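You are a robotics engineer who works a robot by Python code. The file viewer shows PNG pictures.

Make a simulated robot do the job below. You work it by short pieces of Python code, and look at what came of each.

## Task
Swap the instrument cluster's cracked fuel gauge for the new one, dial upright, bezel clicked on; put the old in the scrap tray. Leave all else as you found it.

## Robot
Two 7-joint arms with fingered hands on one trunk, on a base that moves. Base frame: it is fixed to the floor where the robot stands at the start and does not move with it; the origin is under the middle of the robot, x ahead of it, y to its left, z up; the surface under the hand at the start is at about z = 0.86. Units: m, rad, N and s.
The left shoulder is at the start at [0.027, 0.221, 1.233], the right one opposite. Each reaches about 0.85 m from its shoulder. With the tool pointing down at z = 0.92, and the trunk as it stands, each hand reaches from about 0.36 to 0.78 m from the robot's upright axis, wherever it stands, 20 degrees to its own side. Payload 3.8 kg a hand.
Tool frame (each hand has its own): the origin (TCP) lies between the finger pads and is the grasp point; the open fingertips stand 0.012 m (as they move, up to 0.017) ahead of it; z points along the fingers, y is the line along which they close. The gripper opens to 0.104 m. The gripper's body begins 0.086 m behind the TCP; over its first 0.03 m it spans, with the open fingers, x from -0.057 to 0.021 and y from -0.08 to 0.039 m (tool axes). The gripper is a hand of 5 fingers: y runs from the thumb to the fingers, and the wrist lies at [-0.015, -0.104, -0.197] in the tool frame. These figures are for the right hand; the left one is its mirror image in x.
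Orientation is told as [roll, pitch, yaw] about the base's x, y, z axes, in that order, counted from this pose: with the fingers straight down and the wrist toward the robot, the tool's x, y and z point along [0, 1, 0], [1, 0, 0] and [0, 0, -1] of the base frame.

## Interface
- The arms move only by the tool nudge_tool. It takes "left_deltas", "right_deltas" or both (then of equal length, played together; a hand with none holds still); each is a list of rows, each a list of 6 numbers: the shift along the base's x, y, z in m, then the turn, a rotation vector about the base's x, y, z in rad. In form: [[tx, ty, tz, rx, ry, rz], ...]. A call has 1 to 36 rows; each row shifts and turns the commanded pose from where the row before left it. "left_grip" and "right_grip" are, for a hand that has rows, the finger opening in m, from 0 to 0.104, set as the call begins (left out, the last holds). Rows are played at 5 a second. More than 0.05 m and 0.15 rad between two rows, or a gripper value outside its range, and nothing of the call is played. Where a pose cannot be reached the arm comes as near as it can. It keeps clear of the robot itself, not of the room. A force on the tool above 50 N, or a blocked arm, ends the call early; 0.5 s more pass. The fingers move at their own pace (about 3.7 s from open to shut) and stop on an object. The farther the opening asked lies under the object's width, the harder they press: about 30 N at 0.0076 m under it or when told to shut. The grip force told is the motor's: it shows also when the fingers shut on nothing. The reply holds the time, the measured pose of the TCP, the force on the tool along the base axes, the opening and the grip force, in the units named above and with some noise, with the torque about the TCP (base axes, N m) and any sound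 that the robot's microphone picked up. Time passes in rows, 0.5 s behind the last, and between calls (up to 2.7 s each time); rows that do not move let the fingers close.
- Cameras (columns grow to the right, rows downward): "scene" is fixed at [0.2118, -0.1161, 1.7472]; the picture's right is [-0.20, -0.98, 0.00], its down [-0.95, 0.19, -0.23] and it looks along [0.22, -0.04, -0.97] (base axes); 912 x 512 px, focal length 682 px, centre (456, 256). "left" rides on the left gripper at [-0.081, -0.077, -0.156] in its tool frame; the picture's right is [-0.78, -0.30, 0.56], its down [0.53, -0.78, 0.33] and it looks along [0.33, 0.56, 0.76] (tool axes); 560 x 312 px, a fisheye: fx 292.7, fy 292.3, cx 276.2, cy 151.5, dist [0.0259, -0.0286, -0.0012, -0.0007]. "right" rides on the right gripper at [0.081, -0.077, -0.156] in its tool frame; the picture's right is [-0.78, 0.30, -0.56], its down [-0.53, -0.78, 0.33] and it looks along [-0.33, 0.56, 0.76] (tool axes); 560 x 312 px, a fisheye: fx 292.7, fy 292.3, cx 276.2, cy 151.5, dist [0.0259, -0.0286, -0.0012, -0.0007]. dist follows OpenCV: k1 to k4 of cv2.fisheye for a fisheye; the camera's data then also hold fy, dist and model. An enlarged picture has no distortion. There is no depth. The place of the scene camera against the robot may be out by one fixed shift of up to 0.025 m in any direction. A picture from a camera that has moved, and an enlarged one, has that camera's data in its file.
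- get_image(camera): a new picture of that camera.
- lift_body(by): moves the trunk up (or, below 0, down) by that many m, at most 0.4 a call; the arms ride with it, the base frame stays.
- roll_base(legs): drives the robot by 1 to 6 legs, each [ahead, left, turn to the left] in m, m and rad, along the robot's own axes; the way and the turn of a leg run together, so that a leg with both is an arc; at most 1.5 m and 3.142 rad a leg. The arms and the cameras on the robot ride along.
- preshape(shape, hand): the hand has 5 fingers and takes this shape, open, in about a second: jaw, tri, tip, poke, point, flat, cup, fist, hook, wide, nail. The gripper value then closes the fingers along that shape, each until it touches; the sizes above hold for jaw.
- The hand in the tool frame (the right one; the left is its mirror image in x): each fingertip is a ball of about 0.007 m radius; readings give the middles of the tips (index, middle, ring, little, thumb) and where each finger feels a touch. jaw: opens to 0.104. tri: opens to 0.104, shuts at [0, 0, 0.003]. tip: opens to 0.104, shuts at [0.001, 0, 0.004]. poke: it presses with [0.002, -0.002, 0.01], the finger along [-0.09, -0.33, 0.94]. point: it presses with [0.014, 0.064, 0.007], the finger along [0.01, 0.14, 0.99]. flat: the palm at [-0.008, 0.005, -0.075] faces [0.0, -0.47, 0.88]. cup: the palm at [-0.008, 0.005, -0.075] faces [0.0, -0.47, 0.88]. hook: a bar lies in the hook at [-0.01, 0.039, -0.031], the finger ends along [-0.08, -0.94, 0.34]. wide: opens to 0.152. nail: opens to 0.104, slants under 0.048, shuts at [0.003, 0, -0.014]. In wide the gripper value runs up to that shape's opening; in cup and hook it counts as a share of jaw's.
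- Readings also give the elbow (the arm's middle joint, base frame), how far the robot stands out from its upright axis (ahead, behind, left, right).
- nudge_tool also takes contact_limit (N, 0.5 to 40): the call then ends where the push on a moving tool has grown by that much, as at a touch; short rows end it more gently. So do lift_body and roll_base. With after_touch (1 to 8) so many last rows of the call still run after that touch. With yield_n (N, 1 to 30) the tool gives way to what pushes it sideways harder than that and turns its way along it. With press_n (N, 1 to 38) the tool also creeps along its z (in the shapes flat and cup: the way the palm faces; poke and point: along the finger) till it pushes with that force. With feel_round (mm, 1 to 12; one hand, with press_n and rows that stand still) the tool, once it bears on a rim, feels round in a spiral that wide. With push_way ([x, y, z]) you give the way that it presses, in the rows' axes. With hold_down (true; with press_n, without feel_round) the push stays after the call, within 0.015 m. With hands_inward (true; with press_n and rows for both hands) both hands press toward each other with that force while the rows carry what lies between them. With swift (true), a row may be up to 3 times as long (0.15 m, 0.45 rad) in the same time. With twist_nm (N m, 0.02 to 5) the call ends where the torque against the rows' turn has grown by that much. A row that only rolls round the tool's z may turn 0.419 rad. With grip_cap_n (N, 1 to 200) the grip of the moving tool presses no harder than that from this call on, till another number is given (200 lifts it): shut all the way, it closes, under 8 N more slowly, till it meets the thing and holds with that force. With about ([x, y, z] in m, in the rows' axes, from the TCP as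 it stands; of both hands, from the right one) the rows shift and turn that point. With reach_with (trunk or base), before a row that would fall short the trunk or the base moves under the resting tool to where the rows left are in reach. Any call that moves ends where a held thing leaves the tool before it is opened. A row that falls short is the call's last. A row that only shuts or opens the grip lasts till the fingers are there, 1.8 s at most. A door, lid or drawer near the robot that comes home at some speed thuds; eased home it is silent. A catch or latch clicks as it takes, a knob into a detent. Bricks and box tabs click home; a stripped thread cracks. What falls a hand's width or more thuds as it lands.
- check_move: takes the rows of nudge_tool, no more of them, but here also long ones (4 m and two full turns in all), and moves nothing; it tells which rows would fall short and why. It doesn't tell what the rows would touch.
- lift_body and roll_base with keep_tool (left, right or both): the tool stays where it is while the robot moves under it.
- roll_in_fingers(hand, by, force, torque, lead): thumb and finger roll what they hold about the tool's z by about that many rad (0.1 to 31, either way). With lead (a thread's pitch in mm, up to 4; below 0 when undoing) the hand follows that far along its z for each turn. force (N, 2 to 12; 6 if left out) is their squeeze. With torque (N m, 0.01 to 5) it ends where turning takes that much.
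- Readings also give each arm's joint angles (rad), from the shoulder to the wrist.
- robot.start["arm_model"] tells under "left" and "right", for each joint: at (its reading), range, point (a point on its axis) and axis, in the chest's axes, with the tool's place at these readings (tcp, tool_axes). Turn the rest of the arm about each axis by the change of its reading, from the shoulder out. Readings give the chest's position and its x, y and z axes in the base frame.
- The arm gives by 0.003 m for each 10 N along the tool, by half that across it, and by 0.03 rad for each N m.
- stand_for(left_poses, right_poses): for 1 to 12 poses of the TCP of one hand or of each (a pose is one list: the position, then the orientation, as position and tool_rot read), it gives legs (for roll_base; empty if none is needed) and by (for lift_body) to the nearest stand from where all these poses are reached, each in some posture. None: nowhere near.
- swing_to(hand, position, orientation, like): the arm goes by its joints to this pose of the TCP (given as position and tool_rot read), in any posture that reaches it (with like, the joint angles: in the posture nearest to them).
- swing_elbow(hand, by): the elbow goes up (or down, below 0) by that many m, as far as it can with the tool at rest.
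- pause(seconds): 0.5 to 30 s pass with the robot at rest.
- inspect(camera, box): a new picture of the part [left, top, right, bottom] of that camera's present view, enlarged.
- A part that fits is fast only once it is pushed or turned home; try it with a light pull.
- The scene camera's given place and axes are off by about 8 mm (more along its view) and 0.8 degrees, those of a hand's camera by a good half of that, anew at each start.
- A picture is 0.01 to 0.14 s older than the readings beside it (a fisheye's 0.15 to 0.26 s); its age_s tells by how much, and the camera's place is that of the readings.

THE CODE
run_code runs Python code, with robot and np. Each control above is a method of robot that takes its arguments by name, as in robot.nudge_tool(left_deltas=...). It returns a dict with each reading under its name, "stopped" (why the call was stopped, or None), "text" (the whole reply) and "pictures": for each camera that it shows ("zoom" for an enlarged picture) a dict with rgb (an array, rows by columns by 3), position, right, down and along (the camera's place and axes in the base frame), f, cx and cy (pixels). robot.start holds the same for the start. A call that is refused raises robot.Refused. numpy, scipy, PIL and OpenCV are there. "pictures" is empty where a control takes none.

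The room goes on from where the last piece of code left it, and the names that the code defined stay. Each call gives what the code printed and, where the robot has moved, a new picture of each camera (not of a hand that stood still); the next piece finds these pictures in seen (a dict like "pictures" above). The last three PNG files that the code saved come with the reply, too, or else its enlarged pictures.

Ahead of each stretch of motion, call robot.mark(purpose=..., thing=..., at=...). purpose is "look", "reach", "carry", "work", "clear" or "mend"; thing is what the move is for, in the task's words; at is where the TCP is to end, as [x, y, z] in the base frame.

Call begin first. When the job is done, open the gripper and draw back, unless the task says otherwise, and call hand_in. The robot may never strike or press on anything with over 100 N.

Request:
begin()

```text
The code runs in /workdir/runs/start0.
time: 0.0
left_position: [0.4549, 0.1147, 1.051]
left_tool_rot: [0.001, -0.001, -0.001]
left_force: [-0.1, 0.4, 0.2]
left_ft_torque: [-0.02, 0.01, 0.01]
left_grip_width: 0.1036
left_grasp_force: 0.0
left_shape: jaw
left_fingertips: [[-0.0062, 0.0578, 0.003], [0.0107, 0.0596, 0.0046], [0.028, 0.0604, -0.0004], [0.0427, 0.0572, -0.0187], [0.0006, -0.0596, 0.0023]]
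left_joint angles: [0.531, 0.113, -0.346, 2.203, 0.051, -1.998, 0.382]
left_elbow: [0.1837, 0.2435, 0.9878]
right_position: [0.501, -0.3379, 1.1024]
right_tool_rot: [-0.001, -0.001, 0.0]
right_force: [0.4, -0.3, 0.4]
right_ft_torque: [0.02, 0.01, 0.03]
right_grip_width: 0.1034
right_grasp_force: 0.1
right_shape: jaw
right_fingertips: [[0.0058, 0.0577, 0.0025], [-0.0107, 0.0594, 0.0039], [-0.0279, 0.0588, -0.0003], [-0.0422, 0.057, -0.0191], [0.0004, -0.0589, 0.0022]]
right_joint angles: [0.644, 0.63, 0.058, 1.955, 0.661, -1.852, 0.187]
right_elbow: [0.1836, -0.3914, 1.0539]
trunk travel left (down, up): [-0.307, 0.15]
robot x, y, heading: [-0.0024, -0.0008, -0.001]
stands out: [0.576, 0.316, 0.307, 0.465]
chest position: [-0.0113, 0.0008, 1.2356]
chest axes: [[0.9982, 0.0, -0.0607], [0.0, 1.0, 0.0001], [0.0607, -0.0001, 0.9982]]
at 0 s; pictures: scene, right, left
```

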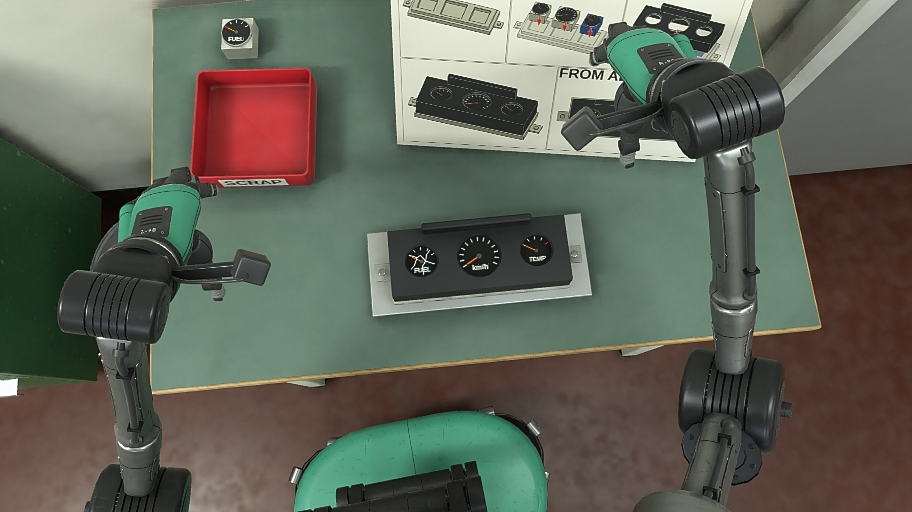

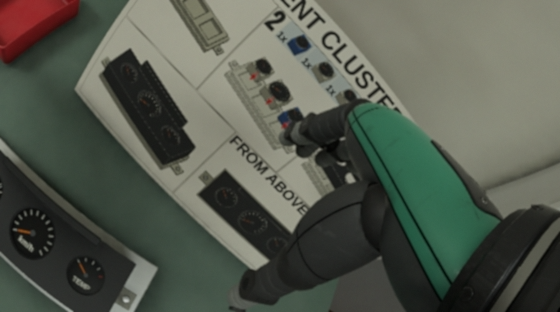

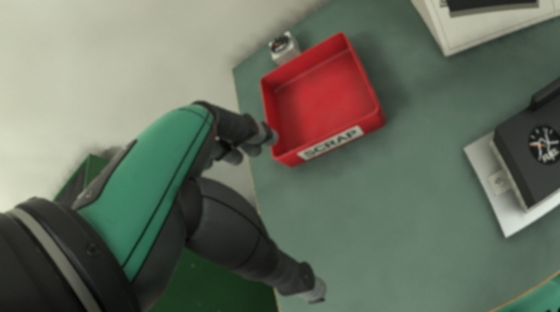

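```python
from PIL import Image
import cv2
def save(p,name):
    Image.fromarray(np.asarray(p['rgb']).astype(np.uint8)).save(name)
def zoom(cam,box,name):
    r=robot.inspect(camera=cam,box=box)
    p=r['pictures']['zoom']
    save(p,name)
    return p
z1=zoom('scene',[355,185,605,335],'z1.png')
z2=zoom('scene',[385,0,755,175],'z2.png')
z3=zoom('scene',[190,0,300,80],'z3.png')
print({k:(v if k!='rgb' else v.shape) for k,v in z1.items()})
print(robot.start.keys())
print(robot.start['arm_model'])
for c,p in robot.start['pictures'].items(): print(c,{k:(v if k!='rgb' else v.shape) for k,v in p.items()})
```

```text
{'position': array([ 0.2118, -0.1161,  1.7472]), 'right': array([-0.1956, -0.9807,  0.    ]), 'down': array([-0.9549,  0.1905, -0.2278]), 'along': array([ 0.2234, -0.0446, -0.9737]), 'f': 2326.9, 'cx': 374.1, 'cy': 242.3, 'age_s': 0.043, 'rgb': (512, 912, 3)}
dict_keys(['stopped', 'text', 'time', 'left_position', 'left_tool_rot', 'left_force', 'left_ft_torque', 'left_grip_width', 'left_grasp_force', 'left_shape', 'left_fingertips', 'left_joint angles', 'left_elbow', 'right_position', 'right_tool_rot', 'right_force', 'right_ft_torque', 'right_grip_width', 'right_grasp_force', 'right_shape', 'right_fingertips', 'right_joint angles', 'right_elbow', 'trunk travel left (down, up)', 'robot x, y, heading', 'stands out', 'chest position', 'chest axes', 'pictures', 'arm_model'])
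{'left': {'at': [0.52971, 0.11362, -0.3461, 2.2033, 0.05009, -1.99823, 0.3817], 'range': [[-1.15192, 2.96706], [-0.40143, 2.56563], [-2.56563, 2.56563], [0.03491, 2.51327], [-2.86234, 2.86234], [-2.00713, 2.00713], [-3.00197, 3.00197]], 'point': [[0.0397, 0.1522, 0.0002], [0.0397, 0.2212, 0.0002], [0.0837, 0.2311, -0.0749], [0.211, 0.2443, -0.237], [0.2767, 0.2056, -0.1591], [0.36, 0.13, 0.0335], [0.3957, 0.13, -0.0084]], 'axis': [[0.0, -1.0, 0.0001], [0.8628, 0.0, 0.5055], [-0.5022, -0.1134, 0.8573], [-0.2388, -0.9346, -0.2635], [-0.3735, 0.3389, -0.8635], [-0.2833, -0.9281, -0.2417], [-0.6491, 0.0001, 0.7607]], 'slides': [False, False, False, False, False, False, False], 'tcp': [0.4762, 0.115, -0.1571], 'tool_axes': [[0.0, 1.0, -0.0001], [0.9982, 0.0001, 0.0606], [0.0606, -0.0001, -0.9982]]}, 'right': {'at': [0.64472, 0.62971, 0.0569, 1.95512, 0.66148, -1.85092, 0.18658], 'range': [[-1.15192, 2.96706], [-0.40143, 2.56563], [-2.56563, 2.56563], [0.03491, 2.51327], [-2.86234, 2.86234], [-2.00713, 2.00713], [-3.00197, 3.00197]], 'point': [[0.0397, -0.152, 0.0003], [0.0397, -0.221, 0.0003], [0.0823, -0.2726, -0.0563], [0.2046, -0.3944, -0.1698], [0.2831, -0.3923, -0.0941], [0.4033, -0.3526, 0.0895], [0.439, -0.3526, 0.0476]], 'axis': [[0.0, -1.0, 0.0001], [-0.7992, 0.0, -0.6011], [0.4858, -0.589, -0.6459], [-0.3989, -0.8069, 0.4357], [0.5388, 0.1782, 0.8233], [0.141, -0.9827, 0.1204], [0.6491, -0.0001, -0.7607]], 'slides': [False, False, False, False, False, False, False], 'tcp': [0.5195, -0.3376, -0.1011], 'tool_axes': [[0.0001, 1.0, 0.0], [0.9982, -0.0001, 0.0606], [0.0606, 0.0, -0.9982]]}}
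scene {'position': array([ 0.2118, -0.1161,  1.7472]), 'right': array([-0.1956, -0.9807,  0.    ]), 'down': array([-0.9549,  0.1905, -0.2278]), 'along': array([ 0.2234, -0.0446, -0.9737]), 'f': 681.7, 'cx': 456.0, 'cy': 256.0, 'age_s': 0.043, 'rgb': (512, 912, 3)}
right {'position': array([ 0.4232, -0.2561,  1.2581]), 'right': array([ 0.2967, -0.7764,  0.556 ]), 'down': array([-0.7768, -0.5349, -0.3324]), 'along': array([ 0.5555, -0.3332, -0.7618]), 'f': 292.7, 'cx': 276.2, 'cy': 151.5, 'fy': 292.3, 'dist': array([ 0.0259, -0.0286, -0.0012, -0.0007]), 'model': 'fisheye', 'age_s': 0.225, 'rgb': (312, 560, 3)}
left {'position': array([0.3746, 0.0314, 1.2042]), 'right': array([-0.2975, -0.7753, -0.5571]), 'down': array([-0.7765,  0.536 , -0.3314]), 'along': array([ 0.5555,  0.3339, -0.7615]), 'f': 292.7, 'cx': 276.2, 'cy': 151.5, 'fy': 292.3, 'dist': array([ 0.0259, -0.0286, -0.0012, -0.0007]), 'model': 'fisheye', 'age_s': 0.209, 'rgb': (312, 560, 3)}
at 0 s; pictures: z1.png, z2.png, z3.png
```

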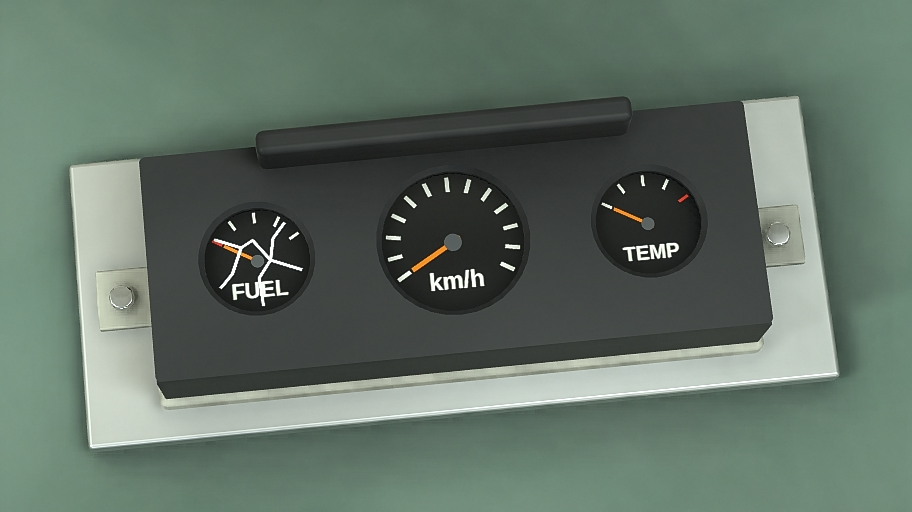

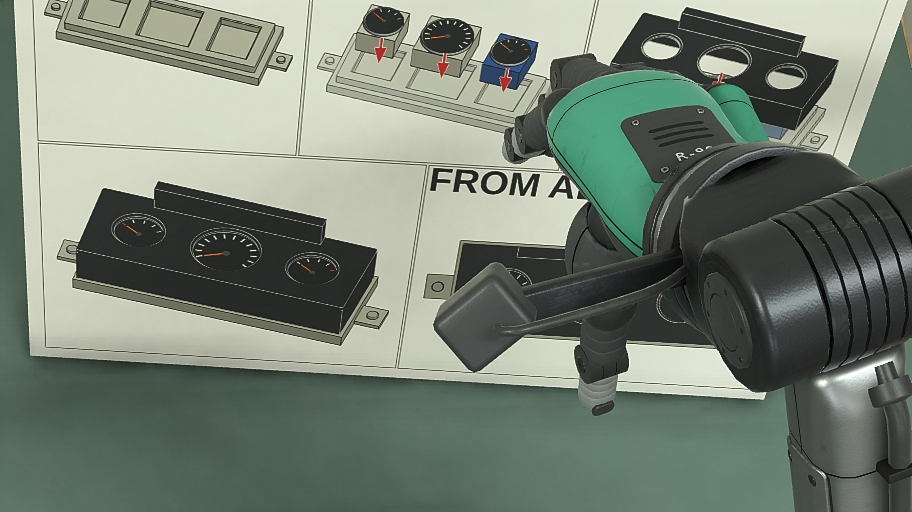

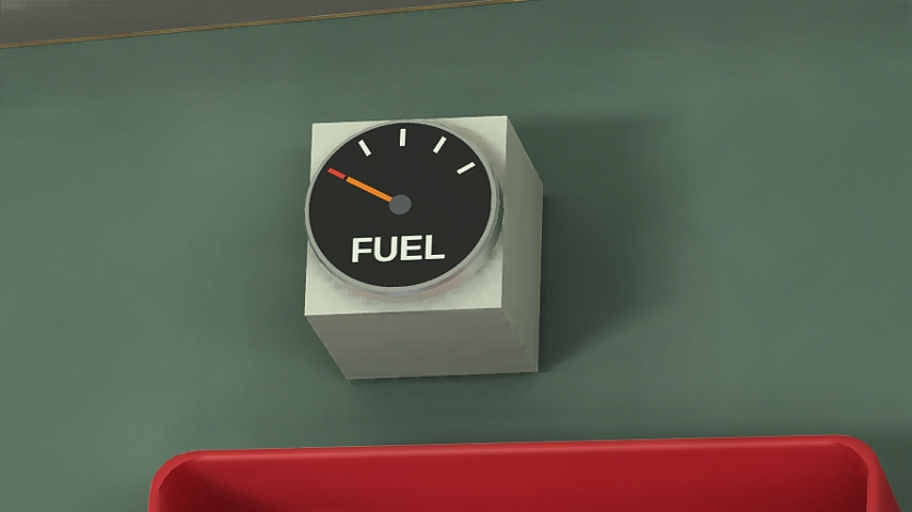

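```python
z4=zoom('right',[200,0,420,150],'z4.png')
z5=zoom('right',[0,130,200,312],'z5.png')
z6=zoom('left',[430,70,560,250],'z6.png')
for z in (z4,z5,z6): print({k:(v if k!='rgb' else v.shape) for k,v in z.items()})
```

```text
{'position': array([ 0.4232, -0.2561,  1.2581]), 'right': array([ 0.2967, -0.7764,  0.556 ]), 'down': array([-0.7768, -0.5349, -0.3324]), 'along': array([ 0.5555, -0.3332, -0.7618]), 'f': 633.7, 'cx': 184.9, 'cy': 479.2, 'age_s': 0.225, 'rgb': (560, 560, 3)}
{'position': array([ 0.4232, -0.2561,  1.2581]), 'right': array([ 0.2967, -0.7764,  0.556 ]), 'down': array([-0.7768, -0.5349, -0.3324]), 'along': array([ 0.5555, -0.3332, -0.7618]), 'f': 381.3, 'cx': 661.4, 'cy': 108.0, 'age_s': 0.225, 'rgb': (560, 560, 3)}
{'position': array([0.3746, 0.0314, 1.2042]), 'right': array([-0.2975, -0.7753, -0.5571]), 'down': array([-0.7765,  0.536 , -0.3314]), 'along': array([ 0.5555,  0.3339, -0.7615]), 'f': 553.9, 'cx': -319.4, 'cy': 250.1, 'age_s': 0.209, 'rgb': (560, 560, 3)}
at 0 s; pictures: z4.png, z5.png, z6.png
```

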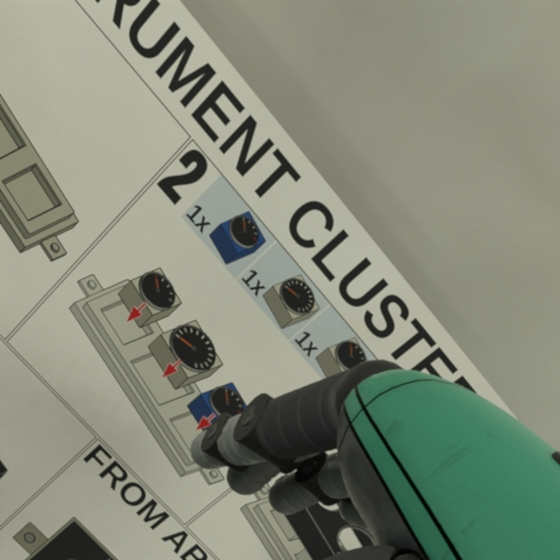

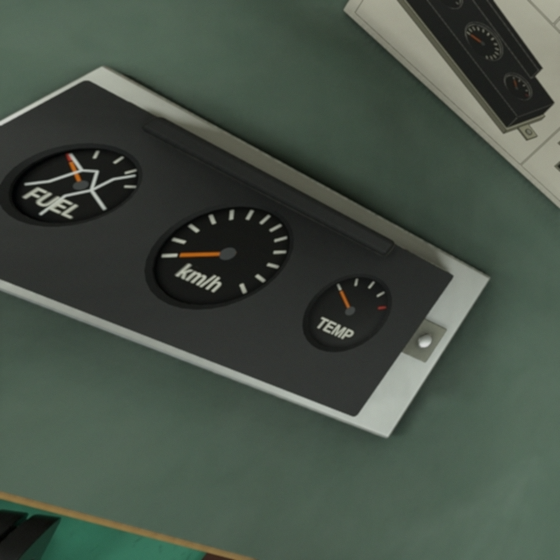

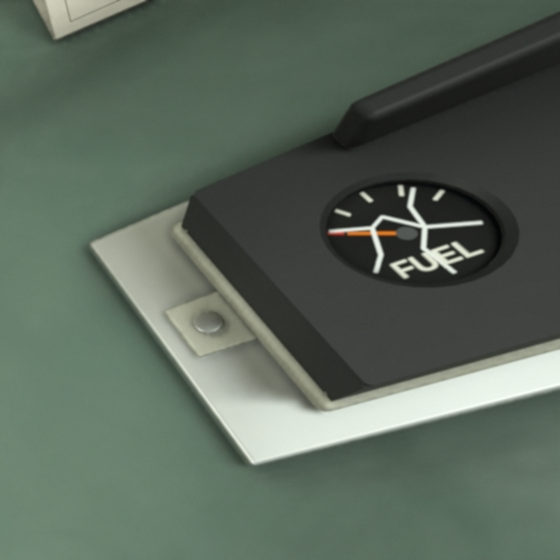

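```python
a1=zoom('scene',[360,215,470,325],'a1.png')
a2=zoom('scene',[490,200,600,310],'a2.png')
a3=zoom('right',[60,230,170,312],'a3.png')
for z in (a1,a2,a3): print({k:(v if k!='rgb' else v.shape) for k,v in z.items()})
```

```text
{'position': array([ 0.2118, -0.1161,  1.7472]), 'right': array([-0.1956, -0.9807,  0.    ]), 'down': array([-0.9549,  0.1905, -0.2278]), 'along': array([ 0.2234, -0.0446, -0.9737]), 'f': 3173.0, 'cx': 646.8, 'cy': 190.8, 'age_s': 0.043, 'rgb': (512, 912, 3)}
{'position': array([ 0.2118, -0.1161,  1.7472]), 'right': array([-0.1956, -0.9807,  0.    ]), 'down': array([-0.9549,  0.1905, -0.2278]), 'along': array([ 0.2234, -0.0446, -0.9737]), 'f': 3173.0, 'cx': 41.7, 'cy': 260.7, 'age_s': 0.043, 'rgb': (512, 912, 3)}
{'position': array([ 0.4232, -0.2561,  1.2581]), 'right': array([ 0.2967, -0.7764,  0.556 ]), 'down': array([-0.7768, -0.5349, -0.3324]), 'along': array([ 0.5555, -0.3332, -0.7618]), 'f': 840.6, 'cx': 885.8, 'cy': -170.1, 'age_s': 0.225, 'rgb': (560, 560, 3)}
at 0 s; pictures: a1.png, a2.png, a3.png
```

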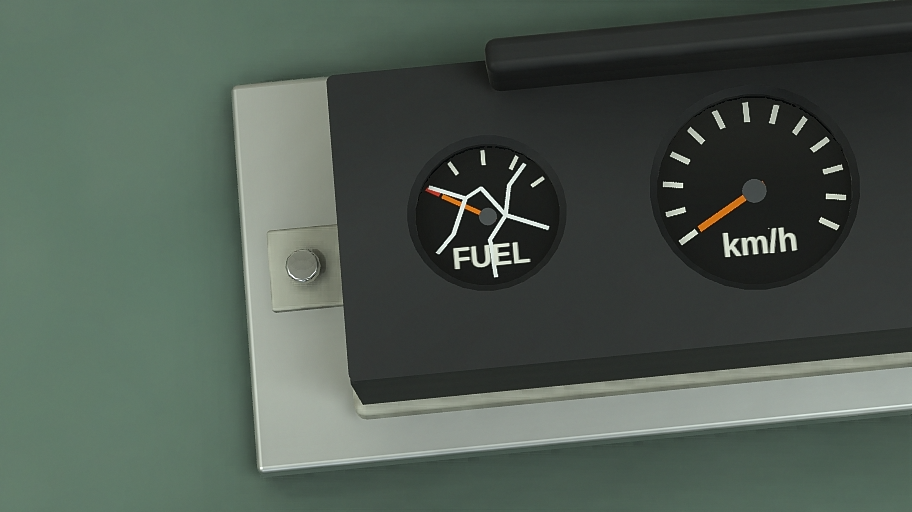

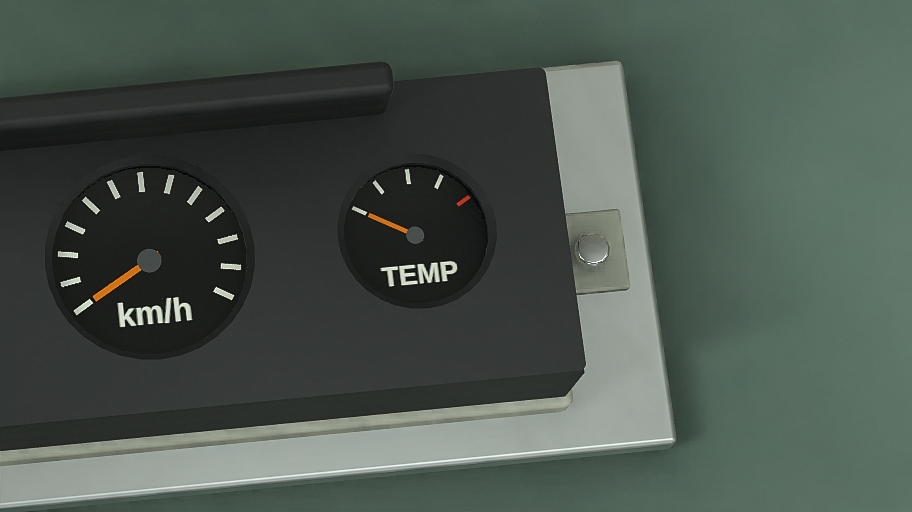

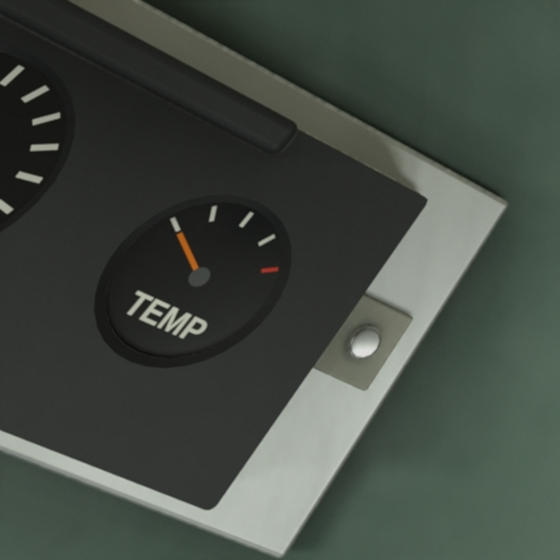

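```python
np.set_printoptions(precision=4,suppress=True)
def ray(p,u,v):
    if p.get('model')=='fisheye':
        K=np.array([[p['f'],0,p['cx']],[0,p['fy'],p['cy']],[0,0,1.]])
        x,y=cv2.fisheye.undistortPoints(np.array([[[u,v]]],float),K,np.array(p['dist'],float)).ravel()
    else:
        x=(u-p['cx'])/p['f']; y=(v-p['cy'])/p['f']
    d=x*np.array(p['right'])+y*np.array(p['down'])+np.array(p['along'])
    return np.array(p['position'],float),d/np.linalg.norm(d)
def proj(p,X):
    d=np.array(X,float)-p['position']
    c=np.array([d@p['right'],d@p['down'],d@p['along']])
    if p.get('model')=='fisheye':
        K=np.array([[p['f'],0,p['cx']],[0,p['fy'],p['cy']],[0,0,1.]])
        return cv2.fisheye.distortPoints(np.array([[c[:2]/c[2]]]),K,np.array(p['dist'],float)).ravel()
    return np.array([p['cx']+p['f']*c[0]/c[2],p['cy']+p['f']*c[1]/c[2]])
def onz(p,u,v,z):
    o,d=ray(p,u,v); return o+d*(z-o[2])/d[2]
def tri(obs):
    A=np.zeros((3,3));b=np.zeros(3);R=[]
    for p,u,v in obs:
        o,d=ray(p,u,v);M=np.eye(3)-np.outer(d,d);A+=M;b+=M@o;R.append((o,M))
    X=np.linalg.solve(A,b)
    return X,np.array([np.linalg.norm(M@(X-o)) for o,M in R])
pts={
'fuelhub':[(a1,488,216),(z5,80,185),(z6,407,233)],
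'spdhub':[(a1,754,190),(z5,227,253)],
'temphub':[(a2,415,235),(a3,199,276)],
'plate_FL':[(a1,233,87),(z5,104,67),(z6,90,243)],
'plate_NL':[(a1,259,470),(z6,251,463)],
'plate_FR':[(a2,623,62),(a3,507,204)],
'plate_NR':[(a2,675,441),(a3,282,556)],
'bez_FL':[(a1,327,77),(z5,85,81),(z6,198,190)],
'bez_NL':[(a1,351,380),(z6,368,386)],
'bez_FR':[(a2,545,68),(a3,427,200)],
'bez_NR':[(a2,585,369),(a3,212,511)],
'pinL':[(a1,301,265),(z6,208,320)],
'pinR':[(a2,594,248),(a3,365,343)],
}
for k,o in pts.items(): print(k,*tri(o))
b1=zoom('left',[250,15,320,80],'b1.png')
b2=zoom('left',[240,20,400,180],'b2.png')
b3=zoom('scene',[140,0,340,200],'b3.png')
```

```text
fuelhub [ 0.4096 -0.107   0.9132] [0.0063 0.0042 0.0024]
spdhub [ 0.4019 -0.1799  0.9105] [0.0047 0.0047]
temphub [ 0.3957 -0.2545  0.897 ] [0.0034 0.0034]
plate_FL [ 0.4721 -0.0415  0.868 ] [0.0068 0.0041 0.0029]
plate_NL [ 0.3616 -0.0325  0.8395] [0.0008 0.0008]
plate_FR [ 0.4513 -0.3419  0.8205] [0.0024 0.0024]
plate_NR [ 0.3303 -0.324   0.8496] [0.0009 0.0009]
bez_FL [ 0.4546 -0.0718  0.9213] [0.0065 0.004  0.0026]
bez_NL [ 0.3722 -0.0668  0.8982] [0.0017 0.0017]
bez_FR [ 0.4378 -0.3035  0.8852] [0.003 0.003]
bez_NR [ 0.3476 -0.2922  0.9021] [0.0014 0.0014]
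pinL [ 0.4175 -0.056   0.8541] [0.0029 0.0029]
pinR [ 0.3906 -0.3137  0.8492] [0.0019 0.0019]
at 0 s; pictures: b1.png, b2.png, b3.png
```

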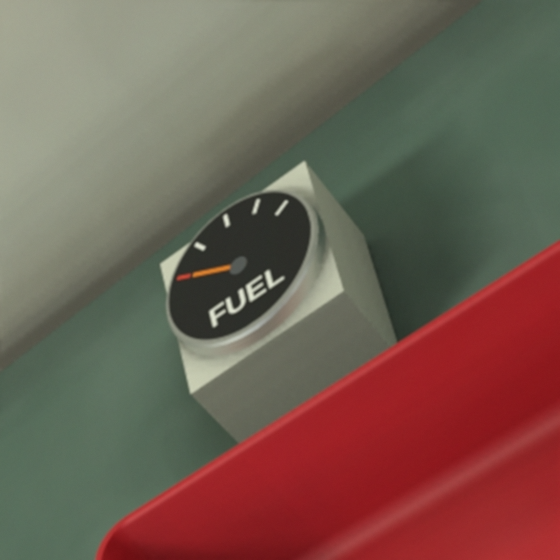

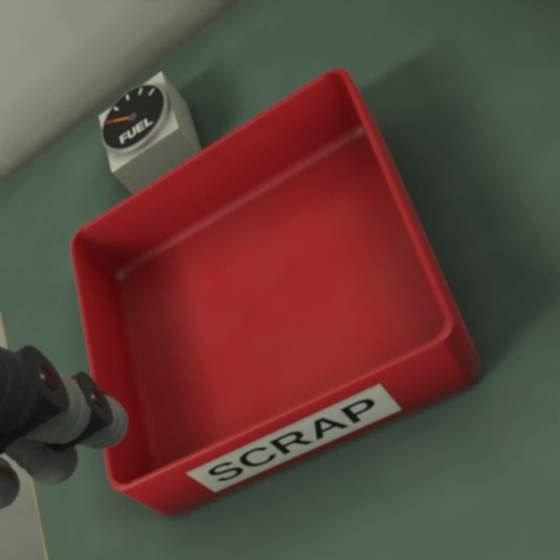

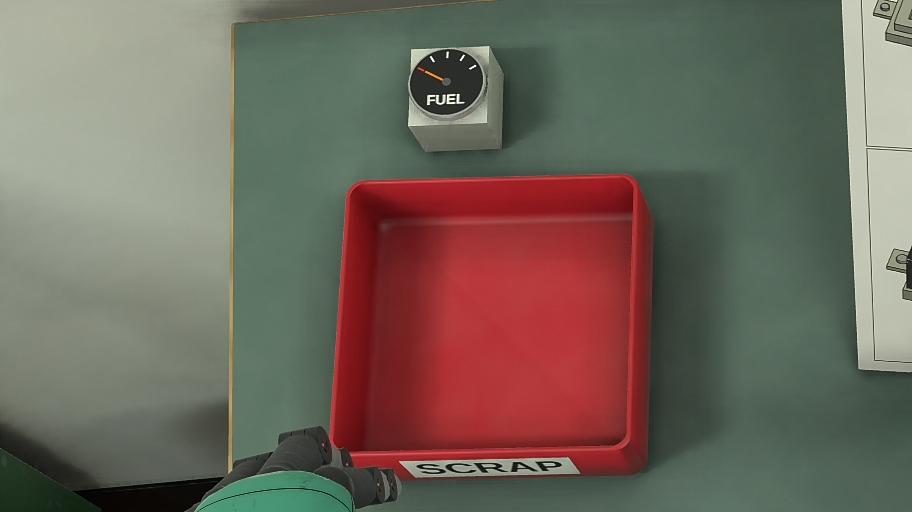

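```python
from scipy.spatial.transform import Rotation as Rot
R0=np.array([[0,1,0],[1,0,0],[0,0,-1.]]).T
def toolR(rpy): return Rot.from_euler('xyz',rpy).as_matrix()@R0
def tips(r,h):
    return np.array(r[h+'_position'])+np.array(r[h+'_fingertips'])@toolR(r[h+'_tool_rot']).T
def draw(p,Xs,name,rad=None):
    im=np.ascontiguousarray(np.asarray(p['rgb']).astype(np.uint8)).copy()
    for X in Xs:
        u=proj(p,X)
        if np.all(np.abs(u)<3000):
            cv2.drawMarker(im,(int(round(u[0])),int(round(u[1]))),(255,255,0),cv2.MARKER_CROSS,8,1)
            if rad: cv2.circle(im,(int(round(u[0])),int(round(u[1]))),int(rad*p['f']/((X-p['position'])@p['along'])),(255,255,0),1)
    Image.fromarray(im).save(name)
S=robot.start
c1=zoom('scene',[140,160,280,310],'c1.png'); draw(c1,tips(S,'left'),'c1.png',.007)
c2=zoom('scene',[555,20,695,180],'c2.png'); draw(c2,tips(S,'right'),'c2.png',.007)
c3=zoom('left',[200,100,360,312],'c3.png'); draw(c3,tips(S,'left'),'c3.png',.007)
print(tips(S,'left'),tips(S,'right'))
```

```text
[[0.5127 0.1084 1.0481]
 [0.5145 0.1253 1.0465]
 [0.5153 0.1426 1.0515]
 [0.5121 0.1573 1.0698]
 [0.3953 0.1154 1.0486]] [[ 0.5587 -0.3321  1.1   ]
 [ 0.5604 -0.3486  1.0986]
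 [ 0.5598 -0.3658  1.1028]
 [ 0.558  -0.3801  1.1216]
 [ 0.4421 -0.3375  1.1001]]
at 0 s; pictures: c1.png, c2.png, c3.png
```

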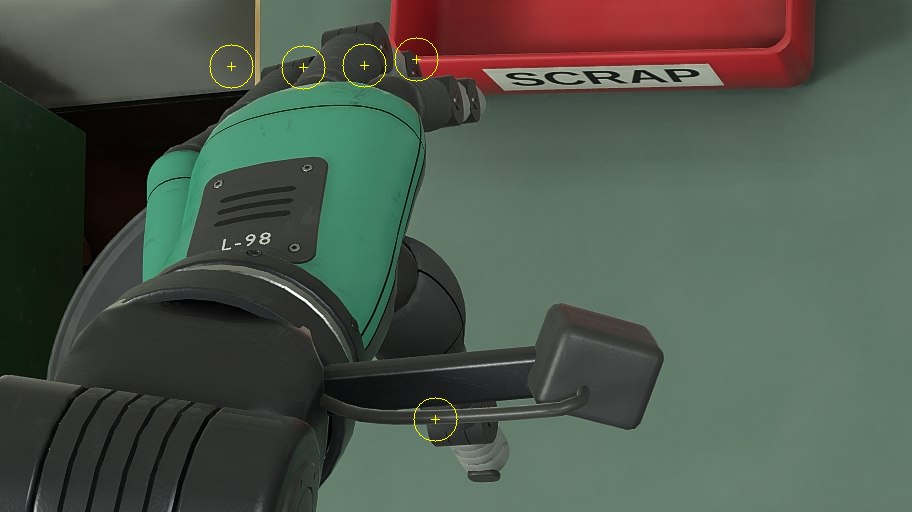

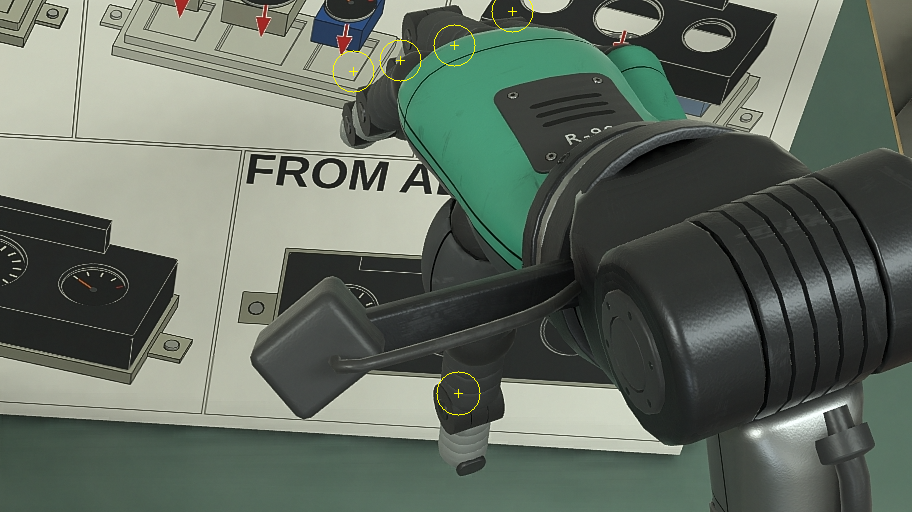

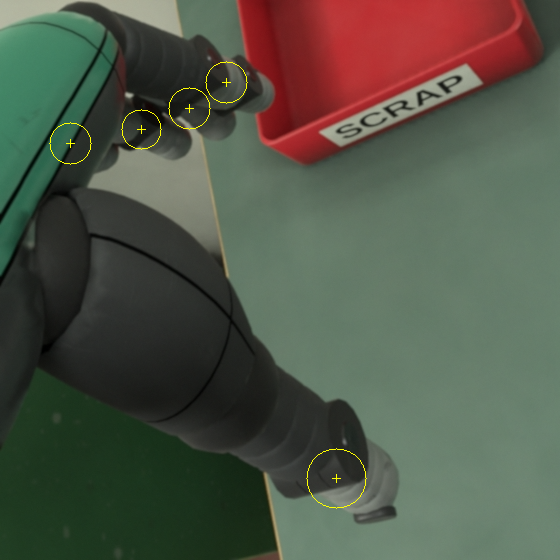

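```python
c4=zoom('right',[200,100,360,312],'c4.png'); draw(c4,tips(S,'right'),'c4.png',.007)
c5=zoom('left',[215,105,295,175],'c5.png'); draw(c5,tips(S,'left'),'c5.png',.007)
c6=zoom('right',[270,105,350,185],'c6.png'); draw(c6,tips(S,'right'),'c6.png',.007)
for h in ('left','right'):
    p=S['pictures'][h];R=toolR(S[h+'_tool_rot'])
    print(R.T@(p['position']-np.array(S[h+'_position'])),R.T@p['right'],R.T@p['down'],R.T@p['along'])
```

```text
[-0.0832 -0.0801 -0.1534] [-0.7762 -0.2973  0.556 ] [ 0.5349 -0.7774  0.3312] [0.3337 0.5544 0.7624]
[ 0.0816 -0.0776 -0.1559] [-0.777   0.2973 -0.5549] [-0.5346 -0.7771  0.3322] [-0.3324  0.5547  0.7627]
at 0 s; pictures: c4.png, c5.png, c6.png
```

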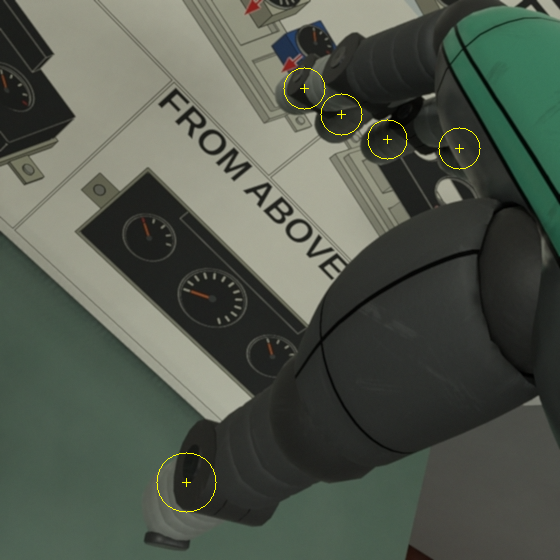

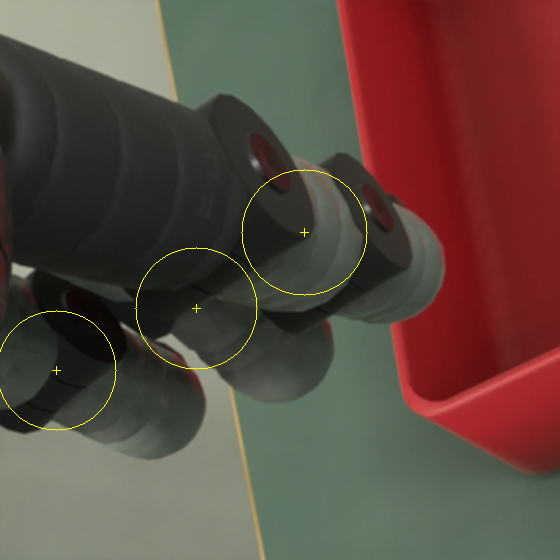

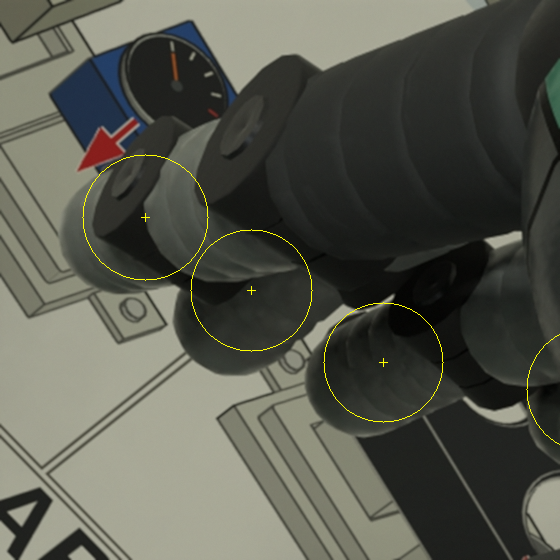

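```python
from scipy.optimize import least_squares
def camof(p):
    if np.allclose(p['position'],S['pictures']['scene']['position'],atol=.02): return 'scene'
    return p.get('cam')
for p in (z4,z5,a3,c4,c6): p['cam']='right'
for p in (z6,b1,b2,c3,c5): p['cam']='left'
for p in (z1,z2,z3,a1,a2,b3,c1,c2): p['cam']='scene'
def zoom(cam,box,name=None):
    r=robot.inspect(camera=cam,box=[int(round(b)) for b in box]); p=r['pictures']['zoom']; p['cam']=cam
    if name: save(p,name)
    return p
def corr(p,c):
    q=dict(p); M=np.array([p['right'],p['down'],p['along']]).T
    q['position']=p['position']+M@c[:3]
    M2=M@Rot.from_rotvec(c[3:6]).as_matrix()
    q['right'],q['down'],q['along']=M2.T
    return q
P0=dict(cx=.40,cy=-.18,yaw=-.11,zt=.86,pu=.145,pv=.056,pz=.866,bu=.113,bv=.044,bz=.905,hz=.90,fu=-.073,tu=.073,hv=-.003,pinu=.128,pinz=.875,
        gx=.76,gy=.08,gyaw=-.17,gh=.022,gz=.90,gdz=.905,hu=.068,hv0=.035,hoz=.92,lbz=.872,su=0.)
def CL(P,u,v,z):
    c,s=np.cos(P['yaw']),np.sin(P['yaw']); return np.array([P['cx']+v*c+u*s,P['cy']+v*s-u*c,z])
def GA(P,u,v,z):
    c,s=np.cos(P['gyaw']),np.sin(P['gyaw']); return np.array([P['gx']+v*c+u*s,P['gy']+v*s-u*c,z])
TL,TR=tips(S,'left'),tips(S,'right')
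OBS=[]
def add(fn,obs,sig=1.5):
    for p,u,v in obs: OBS.append((fn,p,np.array([u,v],float),sig))
add(lambda P:CL(P,P['fu'],P['hv'],P['hz']),pts['fuelhub'],1)
add(lambda P:CL(P,P['su'],P['hv'],P['hz']),pts['spdhub'],1)
add(lambda P:CL(P,P['tu'],P['hv'],P['hz']),pts['temphub'],1)
for n,(a,b) in dict(FL=(-1,1),NL=(-1,-1),FR=(1,1),NR=(1,-1)).items():
    add(lambda P,a=a,b=b:CL(P,a*P['pu'],b*P['pv'],P['pz']),pts['plate_'+n],2)
    add(lambda P,a=a,b=b:CL(P,a*P['bu'],b*P['bv'],P['bz']),pts['bez_'+n],2)
add(lambda P:CL(P,-P['pinu'],0,P['pinz']),pts['pinL']);add(lambda P:CL(P,P['pinu'],0,P['pinz']),pts['pinR'])
add(lambda P:CL(P,-P['bu'],-P['bv'],P['lbz']),[(a1,363,405),(z6,329,398)],2)
add(lambda P:CL(P,P['bu'],-P['bv'],P['lbz']),[(a2,566,396)],2)
add(lambda P:CL(P,-P['bu'],P['bv'],P['lbz']),[(z6,182,227)],2)
add(lambda P:GA(P,0,0,P['gdz']),[(z3,400,204),(b1,238,265)],1.5)
add(lambda P:GA(P,-P['gh'],P['gh'],P['gz']),[(z3,313,124),(b1,160,263)],2)
add(lambda P:GA(P,P['gh'],P['gh'],P['gz']),[(z3,507,116),(b1,305,161)],2)
add(lambda P:GA(P,P['gh'],-P['gh'],P['gz']),[(z3,501,307),(b1,342,291)],2)
add(lambda P:GA(P,-P['gh'],-P['gh'],P['gz']),[(z3,305,315),(b1,191,393)],2)
add(lambda P:GA(P,-P['gh'],-P['gh'],P['zt']),[(z3,347,379)],2)
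add(lambda P:GA(P,P['gh'],-P['gh'],P['zt']),[(z3,538,371)],2)
add(lambda P:GA(P,P['gh'],P['gh'],P['zt']),[(z3,543,184)],2)
add(lambda P:TL[0],[(c5,382,263)],8);add(lambda P:TL[1],[(c5,274,343)],8);add(lambda P:TL[2],[(c5,147,401)],8);add(lambda P:TL[4],[(c3,369,485)],8)
add(lambda P:TR[0],[(c6,122,231)],8);add(lambda P:TR[1],[(c6,234,315)],8);add(lambda P:TR[2],[(c6,364,378)],8);add(lambda P:TR[4],[(c4,173,508)],8)
add(lambda P:TL[0],[(c1,465,100)],4);add(lambda P:TL[4],[(c1,487,455)],5)
add(lambda P:TR[0],[(c2,361,125)],4);add(lambda P:TR[4],[(c2,461,445)],5)
def solve(P0,OBS,extra=None,verbose=True):
    keys=list(P0)
    def unpack(x): return dict(zip(keys,x[18:])),dict(scene=x[:6],left=x[6:12],right=x[12:18])
    def res(x):
        P,C=unpack(x);r=[];cache={}
        for fn,p,uv,s in OBS:
            if id(p) not in cache: cache[id(p)]=corr(p,C[p['cam']])
            r+=list((proj(cache[id(p)],fn(P))-uv)/s)
        r+=list(C['scene'][:3]/.015)+list(C['scene'][3:]/.012)
        for h in ('left','right'): r+=list(C[h][:3]/.005)+list(C[h][3:]/.008)
        r+=[(P[k]-P0[k])/.3 for k in keys]
        if extra: r+=list(extra(P))
        return np.array(r)
    s=least_squares(res,np.r_[np.zeros(18),[P0[k] for k in keys]],loss='soft_l1',x_scale=.01)
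    P,C=unpack(s.x);sd=np.sqrt(np.diag(np.linalg.inv(s.jac.T@s.jac)))
    if verbose:
        print('cost',s.cost,len(s.fun));print(C)
        print({k:(round(float(P[k]),4),round(float(e),4)) for k,e in zip(keys,sd[18:])})
        rr=s.fun[:2*len(OBS)].reshape(-1,2)
        print([(i,OBS[i][1]['cam'],OBS[i][2],rr[i].round(1)) for i in range(len(OBS)) if np.abs(rr[i]).max()>1.5])
    return P,C
P,C=solve(P0,OBS)
```

```text
cost 34.22713152406792 161
{'scene': array([-0.0001, -0.0173, -0.0228, -0.0067, -0.0084, -0.0031]), 'left': array([-0.0078, -0.0061, -0.0031, -0.0115, -0.0048,  0.0002]), 'right': array([ 0.0026, -0.0022,  0.0027, -0.0005, -0.001 ,  0.0052])}
{'cx': (0.4098, 0.0013), 'cy': (-0.1785, 0.0009), 'yaw': (-0.0954, 0.0029), 'zt': (0.8495, 0.0065), 'pu': (0.148, 0.001), 'pv': (0.0573, 0.0005), 'pz': (0.8665, 0.0043), 'bu': (0.1153, 0.0007), 'bv': (0.0429, 0.0003), 'bz': (0.9201, 0.0037), 'hz': (0.9151, 0.0036), 'fu': (-0.0744, 0.0005), 'tu': (0.074, 0.0005), 'hv': (0.0002, 0.0002), 'pinu': (0.1305, 0.0009), 'pinz': (0.876, 0.0042), 'gx': (0.811, 0.0052), 'gy': (0.0991, 0.0021), 'gyaw': (-0.1565, 0.0111), 'gh': (0.0228, 0.0003), 'gz': (0.8791, 0.0062), 'gdz': (0.8837, 0.0061), 'hu': (0.068, 0.3), 'hv0': (0.035, 0.3), 'hoz': (0.92, 0.3), 'lbz': (0.8792, 0.0043), 'su': (-0.0003, 0.0003)}
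[(35, 'scene', array([313., 124.]), array([-1.6,  2.7])), (36, 'left', array([160., 263.]), array([-0.4,  2.1])), (37, 'scene', array([507., 116.]), array([0.9, 3.1])), (39, 'scene', array([501., 307.]), array([ 0.8, -2.2])), (40, 'left', array([342., 291.]), array([ 1.1, -2. ])), (41, 'scene', array([305., 315.]), array([-1.7, -2.5])), (43, 'scene', array([347., 379.]), array([-0.8, -1.5])), (45, 'scene', array([543., 184.]), array([1.6, 4.4]))]
at 0 s; pictures: none, as the robot has not moved
```

```python
def bright(p,name,g=0.5):
    im=(255*(np.asarray(p['rgb'])/255.)**g).astype(np.uint8); Image.fromarray(im).save(name)
OBS=[o for i,o in enumerate(OBS) if not 35<=i<=45]
for i,o in enumerate(OBS[30:40]): print(i+30,o[1]['cam'],o[2])
h1=zoom('scene',[405,205,465,250]);bright(h1,'h1.png')
h2=zoom('left',[505,65,560,125]);bright(h2,'h2.png')
h3=zoom('scene',[505,195,565,240]);bright(h3,'h3.png')
```

```text
30 left [329. 398.]
31 scene [566. 396.]
32 left [182. 227.]
33 scene [400. 204.]
34 left [238. 265.]
35 left [382. 263.]
36 left [274. 343.]
37 left [147. 401.]
38 left [369. 485.]
39 right [122. 231.]
at 0 s; pictures: h1.png, h2.png, h3.png
```

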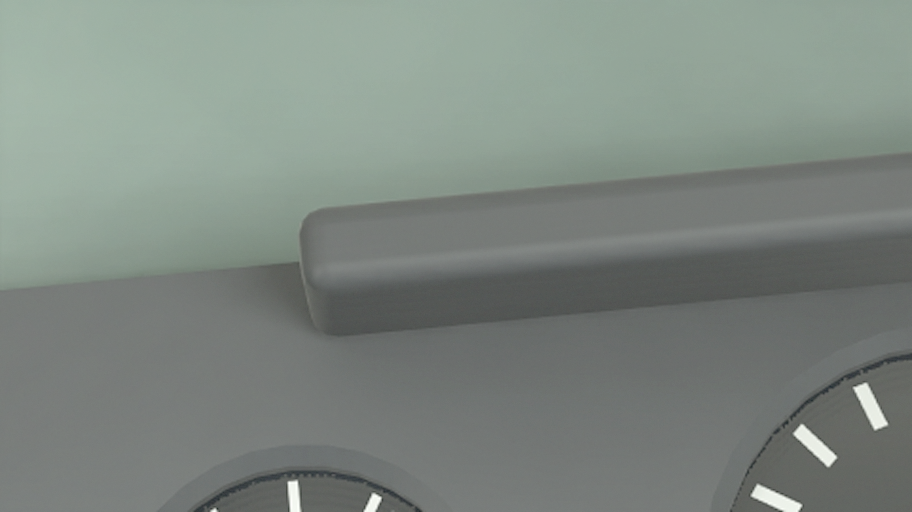

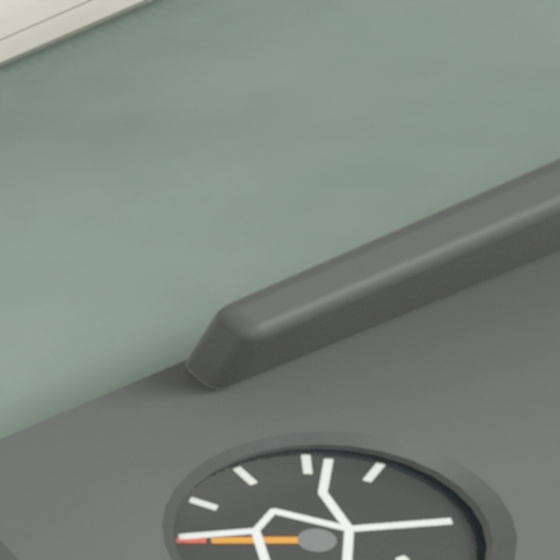

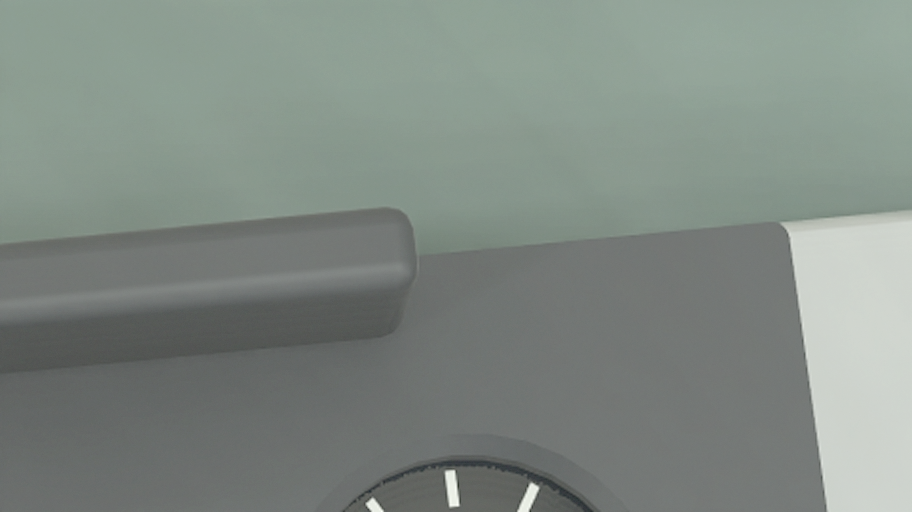

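```python
P0=dict(P);P0['gv']=.022
add(lambda P:GA(P,-P['gh'],P['gv'],P['gz']),[(z3,313,124),(b1,160,263)],2)
add(lambda P:GA(P,P['gh'],P['gv'],P['gz']),[(z3,507,116),(b1,305,161)],2)
add(lambda P:GA(P,P['gh'],-P['gv'],P['gz']),[(z3,501,307),(b1,342,291)],2)
add(lambda P:GA(P,-P['gh'],-P['gv'],P['gz']),[(z3,305,315),(b1,191,393)],2)
add(lambda P:GA(P,-P['gh'],-P['gv'],P['zt']),[(z3,347,379)],2)
add(lambda P:GA(P,P['gh'],-P['gv'],P['zt']),[(z3,538,371)],2)
add(lambda P:GA(P,P['gh'],P['gv'],P['zt']),[(z3,543,184)],2)
add(lambda P:CL(P,-P['hu'],P['hv0'],P['bz']),[(h1,315,337),(h2,211,394)],5)
add(lambda P:CL(P,P['hu'],P['hv0'],P['bz']),[(h3,400,336)],5)
add(lambda P:CL(P,-P['hu'],P['bv'],P['hoz']),[(h1,297,209),(h2,220,306)],5)
add(lambda P:CL(P,P['hu'],P['bv'],P['hoz']),[(h3,411,204)],5)
P,C=solve(P0,OBS,extra=lambda P:[(P['zt']-.86)/.005])
def box(F,P,u0,u1,v0,v1,z0,z1):
    c=[(u0,v0),(u1,v0),(u1,v1),(u0,v1)];L=[]
    for i in range(4):
        a,b=c[i],c[(i+1)%4]
        L+=[(F(P,*a,z0),F(P,*b,z0)),(F(P,*a,z1),F(P,*b,z1)),(F(P,*a,z0),F(P,*a,z1))]
    return L
def wire(p,L,name,g=.6,Xs=()):
    q=corr(p,C[p['cam']])
    im=np.ascontiguousarray((255*(np.asarray(p['rgb'])/255.)**g).astype(np.uint8))
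    for a,b in L:
        U=np.array([proj(q,a+(b-a)*t) for t in np.linspace(0,1,8)])
        cv2.polylines(im,[np.round(U*16).astype(np.int32)],False,(255,255,0),1,cv2.LINE_AA,4)
    for X in Xs:
        u=proj(q,X); cv2.drawMarker(im,(int(round(u[0])),int(round(u[1]))),(255,0,255),cv2.MARKER_CROSS,8,1)
    Image.fromarray(im).save(name)
def clw(P): return box(CL,P,-P['bu'],P['bu'],-P['bv'],P['bv'],P['lbz'],P['bz'])+box(CL,P,-P['hu'],P['hu'],P['hv0'],P['bv'],P['bz'],P['hoz'])+box(CL,P,-P['pu'],P['pu'],-P['pv'],P['pv'],P['zt'],P['pz'])
wire(z1,clw(P),'w1.png');wire(z5,clw(P),'w2.png');wire(z6,clw(P),'w3.png')
sc=corr(S['pictures']['scene'],C['scene'])
for n,uv in dict(tNL=(152,394),tNR=(821,327),tFL=(152,10),sheetL=(397,145),sheetR=(695,162)).items(): print(n,onz(sc,*uv,P['zt']))
for n,o in dict(FL=[(b3,349,184),(b2,73,236)],FR=[(b3,634,178),(b2,341,70)],NR=[(b3,626,445),(b2,450,333)]).items():
    print(n,tri([(corr(p,C[p['cam']]),u,v) for p,u,v in o]))
```

```text
cost 13.740420344374755 175
{'scene': array([ 0.0004, -0.0144, -0.0214, -0.0026, -0.0092, -0.002 ]), 'left': array([-0.0076, -0.0041, -0.0039, -0.0026, -0.0058, -0.0041]), 'right': array([ 0.0028, -0.0024,  0.0023, -0.0006, -0.0016,  0.007 ])}
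{'cx': (0.4101, 0.0012), 'cy': (-0.1782, 0.0008), 'yaw': (-0.0967, 0.0028), 'zt': (0.8566, 0.0042), 'pu': (0.1473, 0.0009), 'pv': (0.057, 0.0004), 'pz': (0.8694, 0.004), 'bu': (0.1149, 0.0007), 'bv': (0.0427, 0.0003), 'bz': (0.922, 0.0034), 'hz': (0.9172, 0.0033), 'fu': (-0.074, 0.0005), 'tu': (0.0738, 0.0005), 'hv': (0.0002, 0.0002), 'pinu': (0.1299, 0.0008), 'pinz': (0.8788, 0.004), 'gx': (0.809, 0.0039), 'gy': (0.0973, 0.0016), 'gyaw': (-0.1536, 0.0055), 'gh': (0.0221, 0.0002), 'gz': (0.8849, 0.0041), 'gdz': (0.8893, 0.004), 'hu': (0.0696, 0.0005), 'hv0': (0.0341, 0.0005), 'hoz': (0.9457, 0.0034), 'lbz': (0.8819, 0.004), 'su': (-0.0002, 0.0003), 'gv': (0.024, 0.0003)}
[(12, 'left', array([198., 190.]), array([-1.9,  1. ]))]
tNL [0.3239 0.2786 0.8566]
tNR [ 0.2394 -0.612   0.8566]
tFL [0.8925 0.2259 0.8566]
sheetL [ 0.6063 -0.0996  0.8566]
sheetR [ 0.4984 -0.51    0.8566]
FL (array([0.7508, 0.1541, 0.8993]), array([0.0008, 0.0008]))
FR (array([0.7242, 0.0004, 0.8979]), array([0.0005, 0.0005]))
NR (array([0.5712, 0.0271, 0.8992]), array([0., 0.]))
at 0 s; pictures: w1.png, w2.png, w3.png
```

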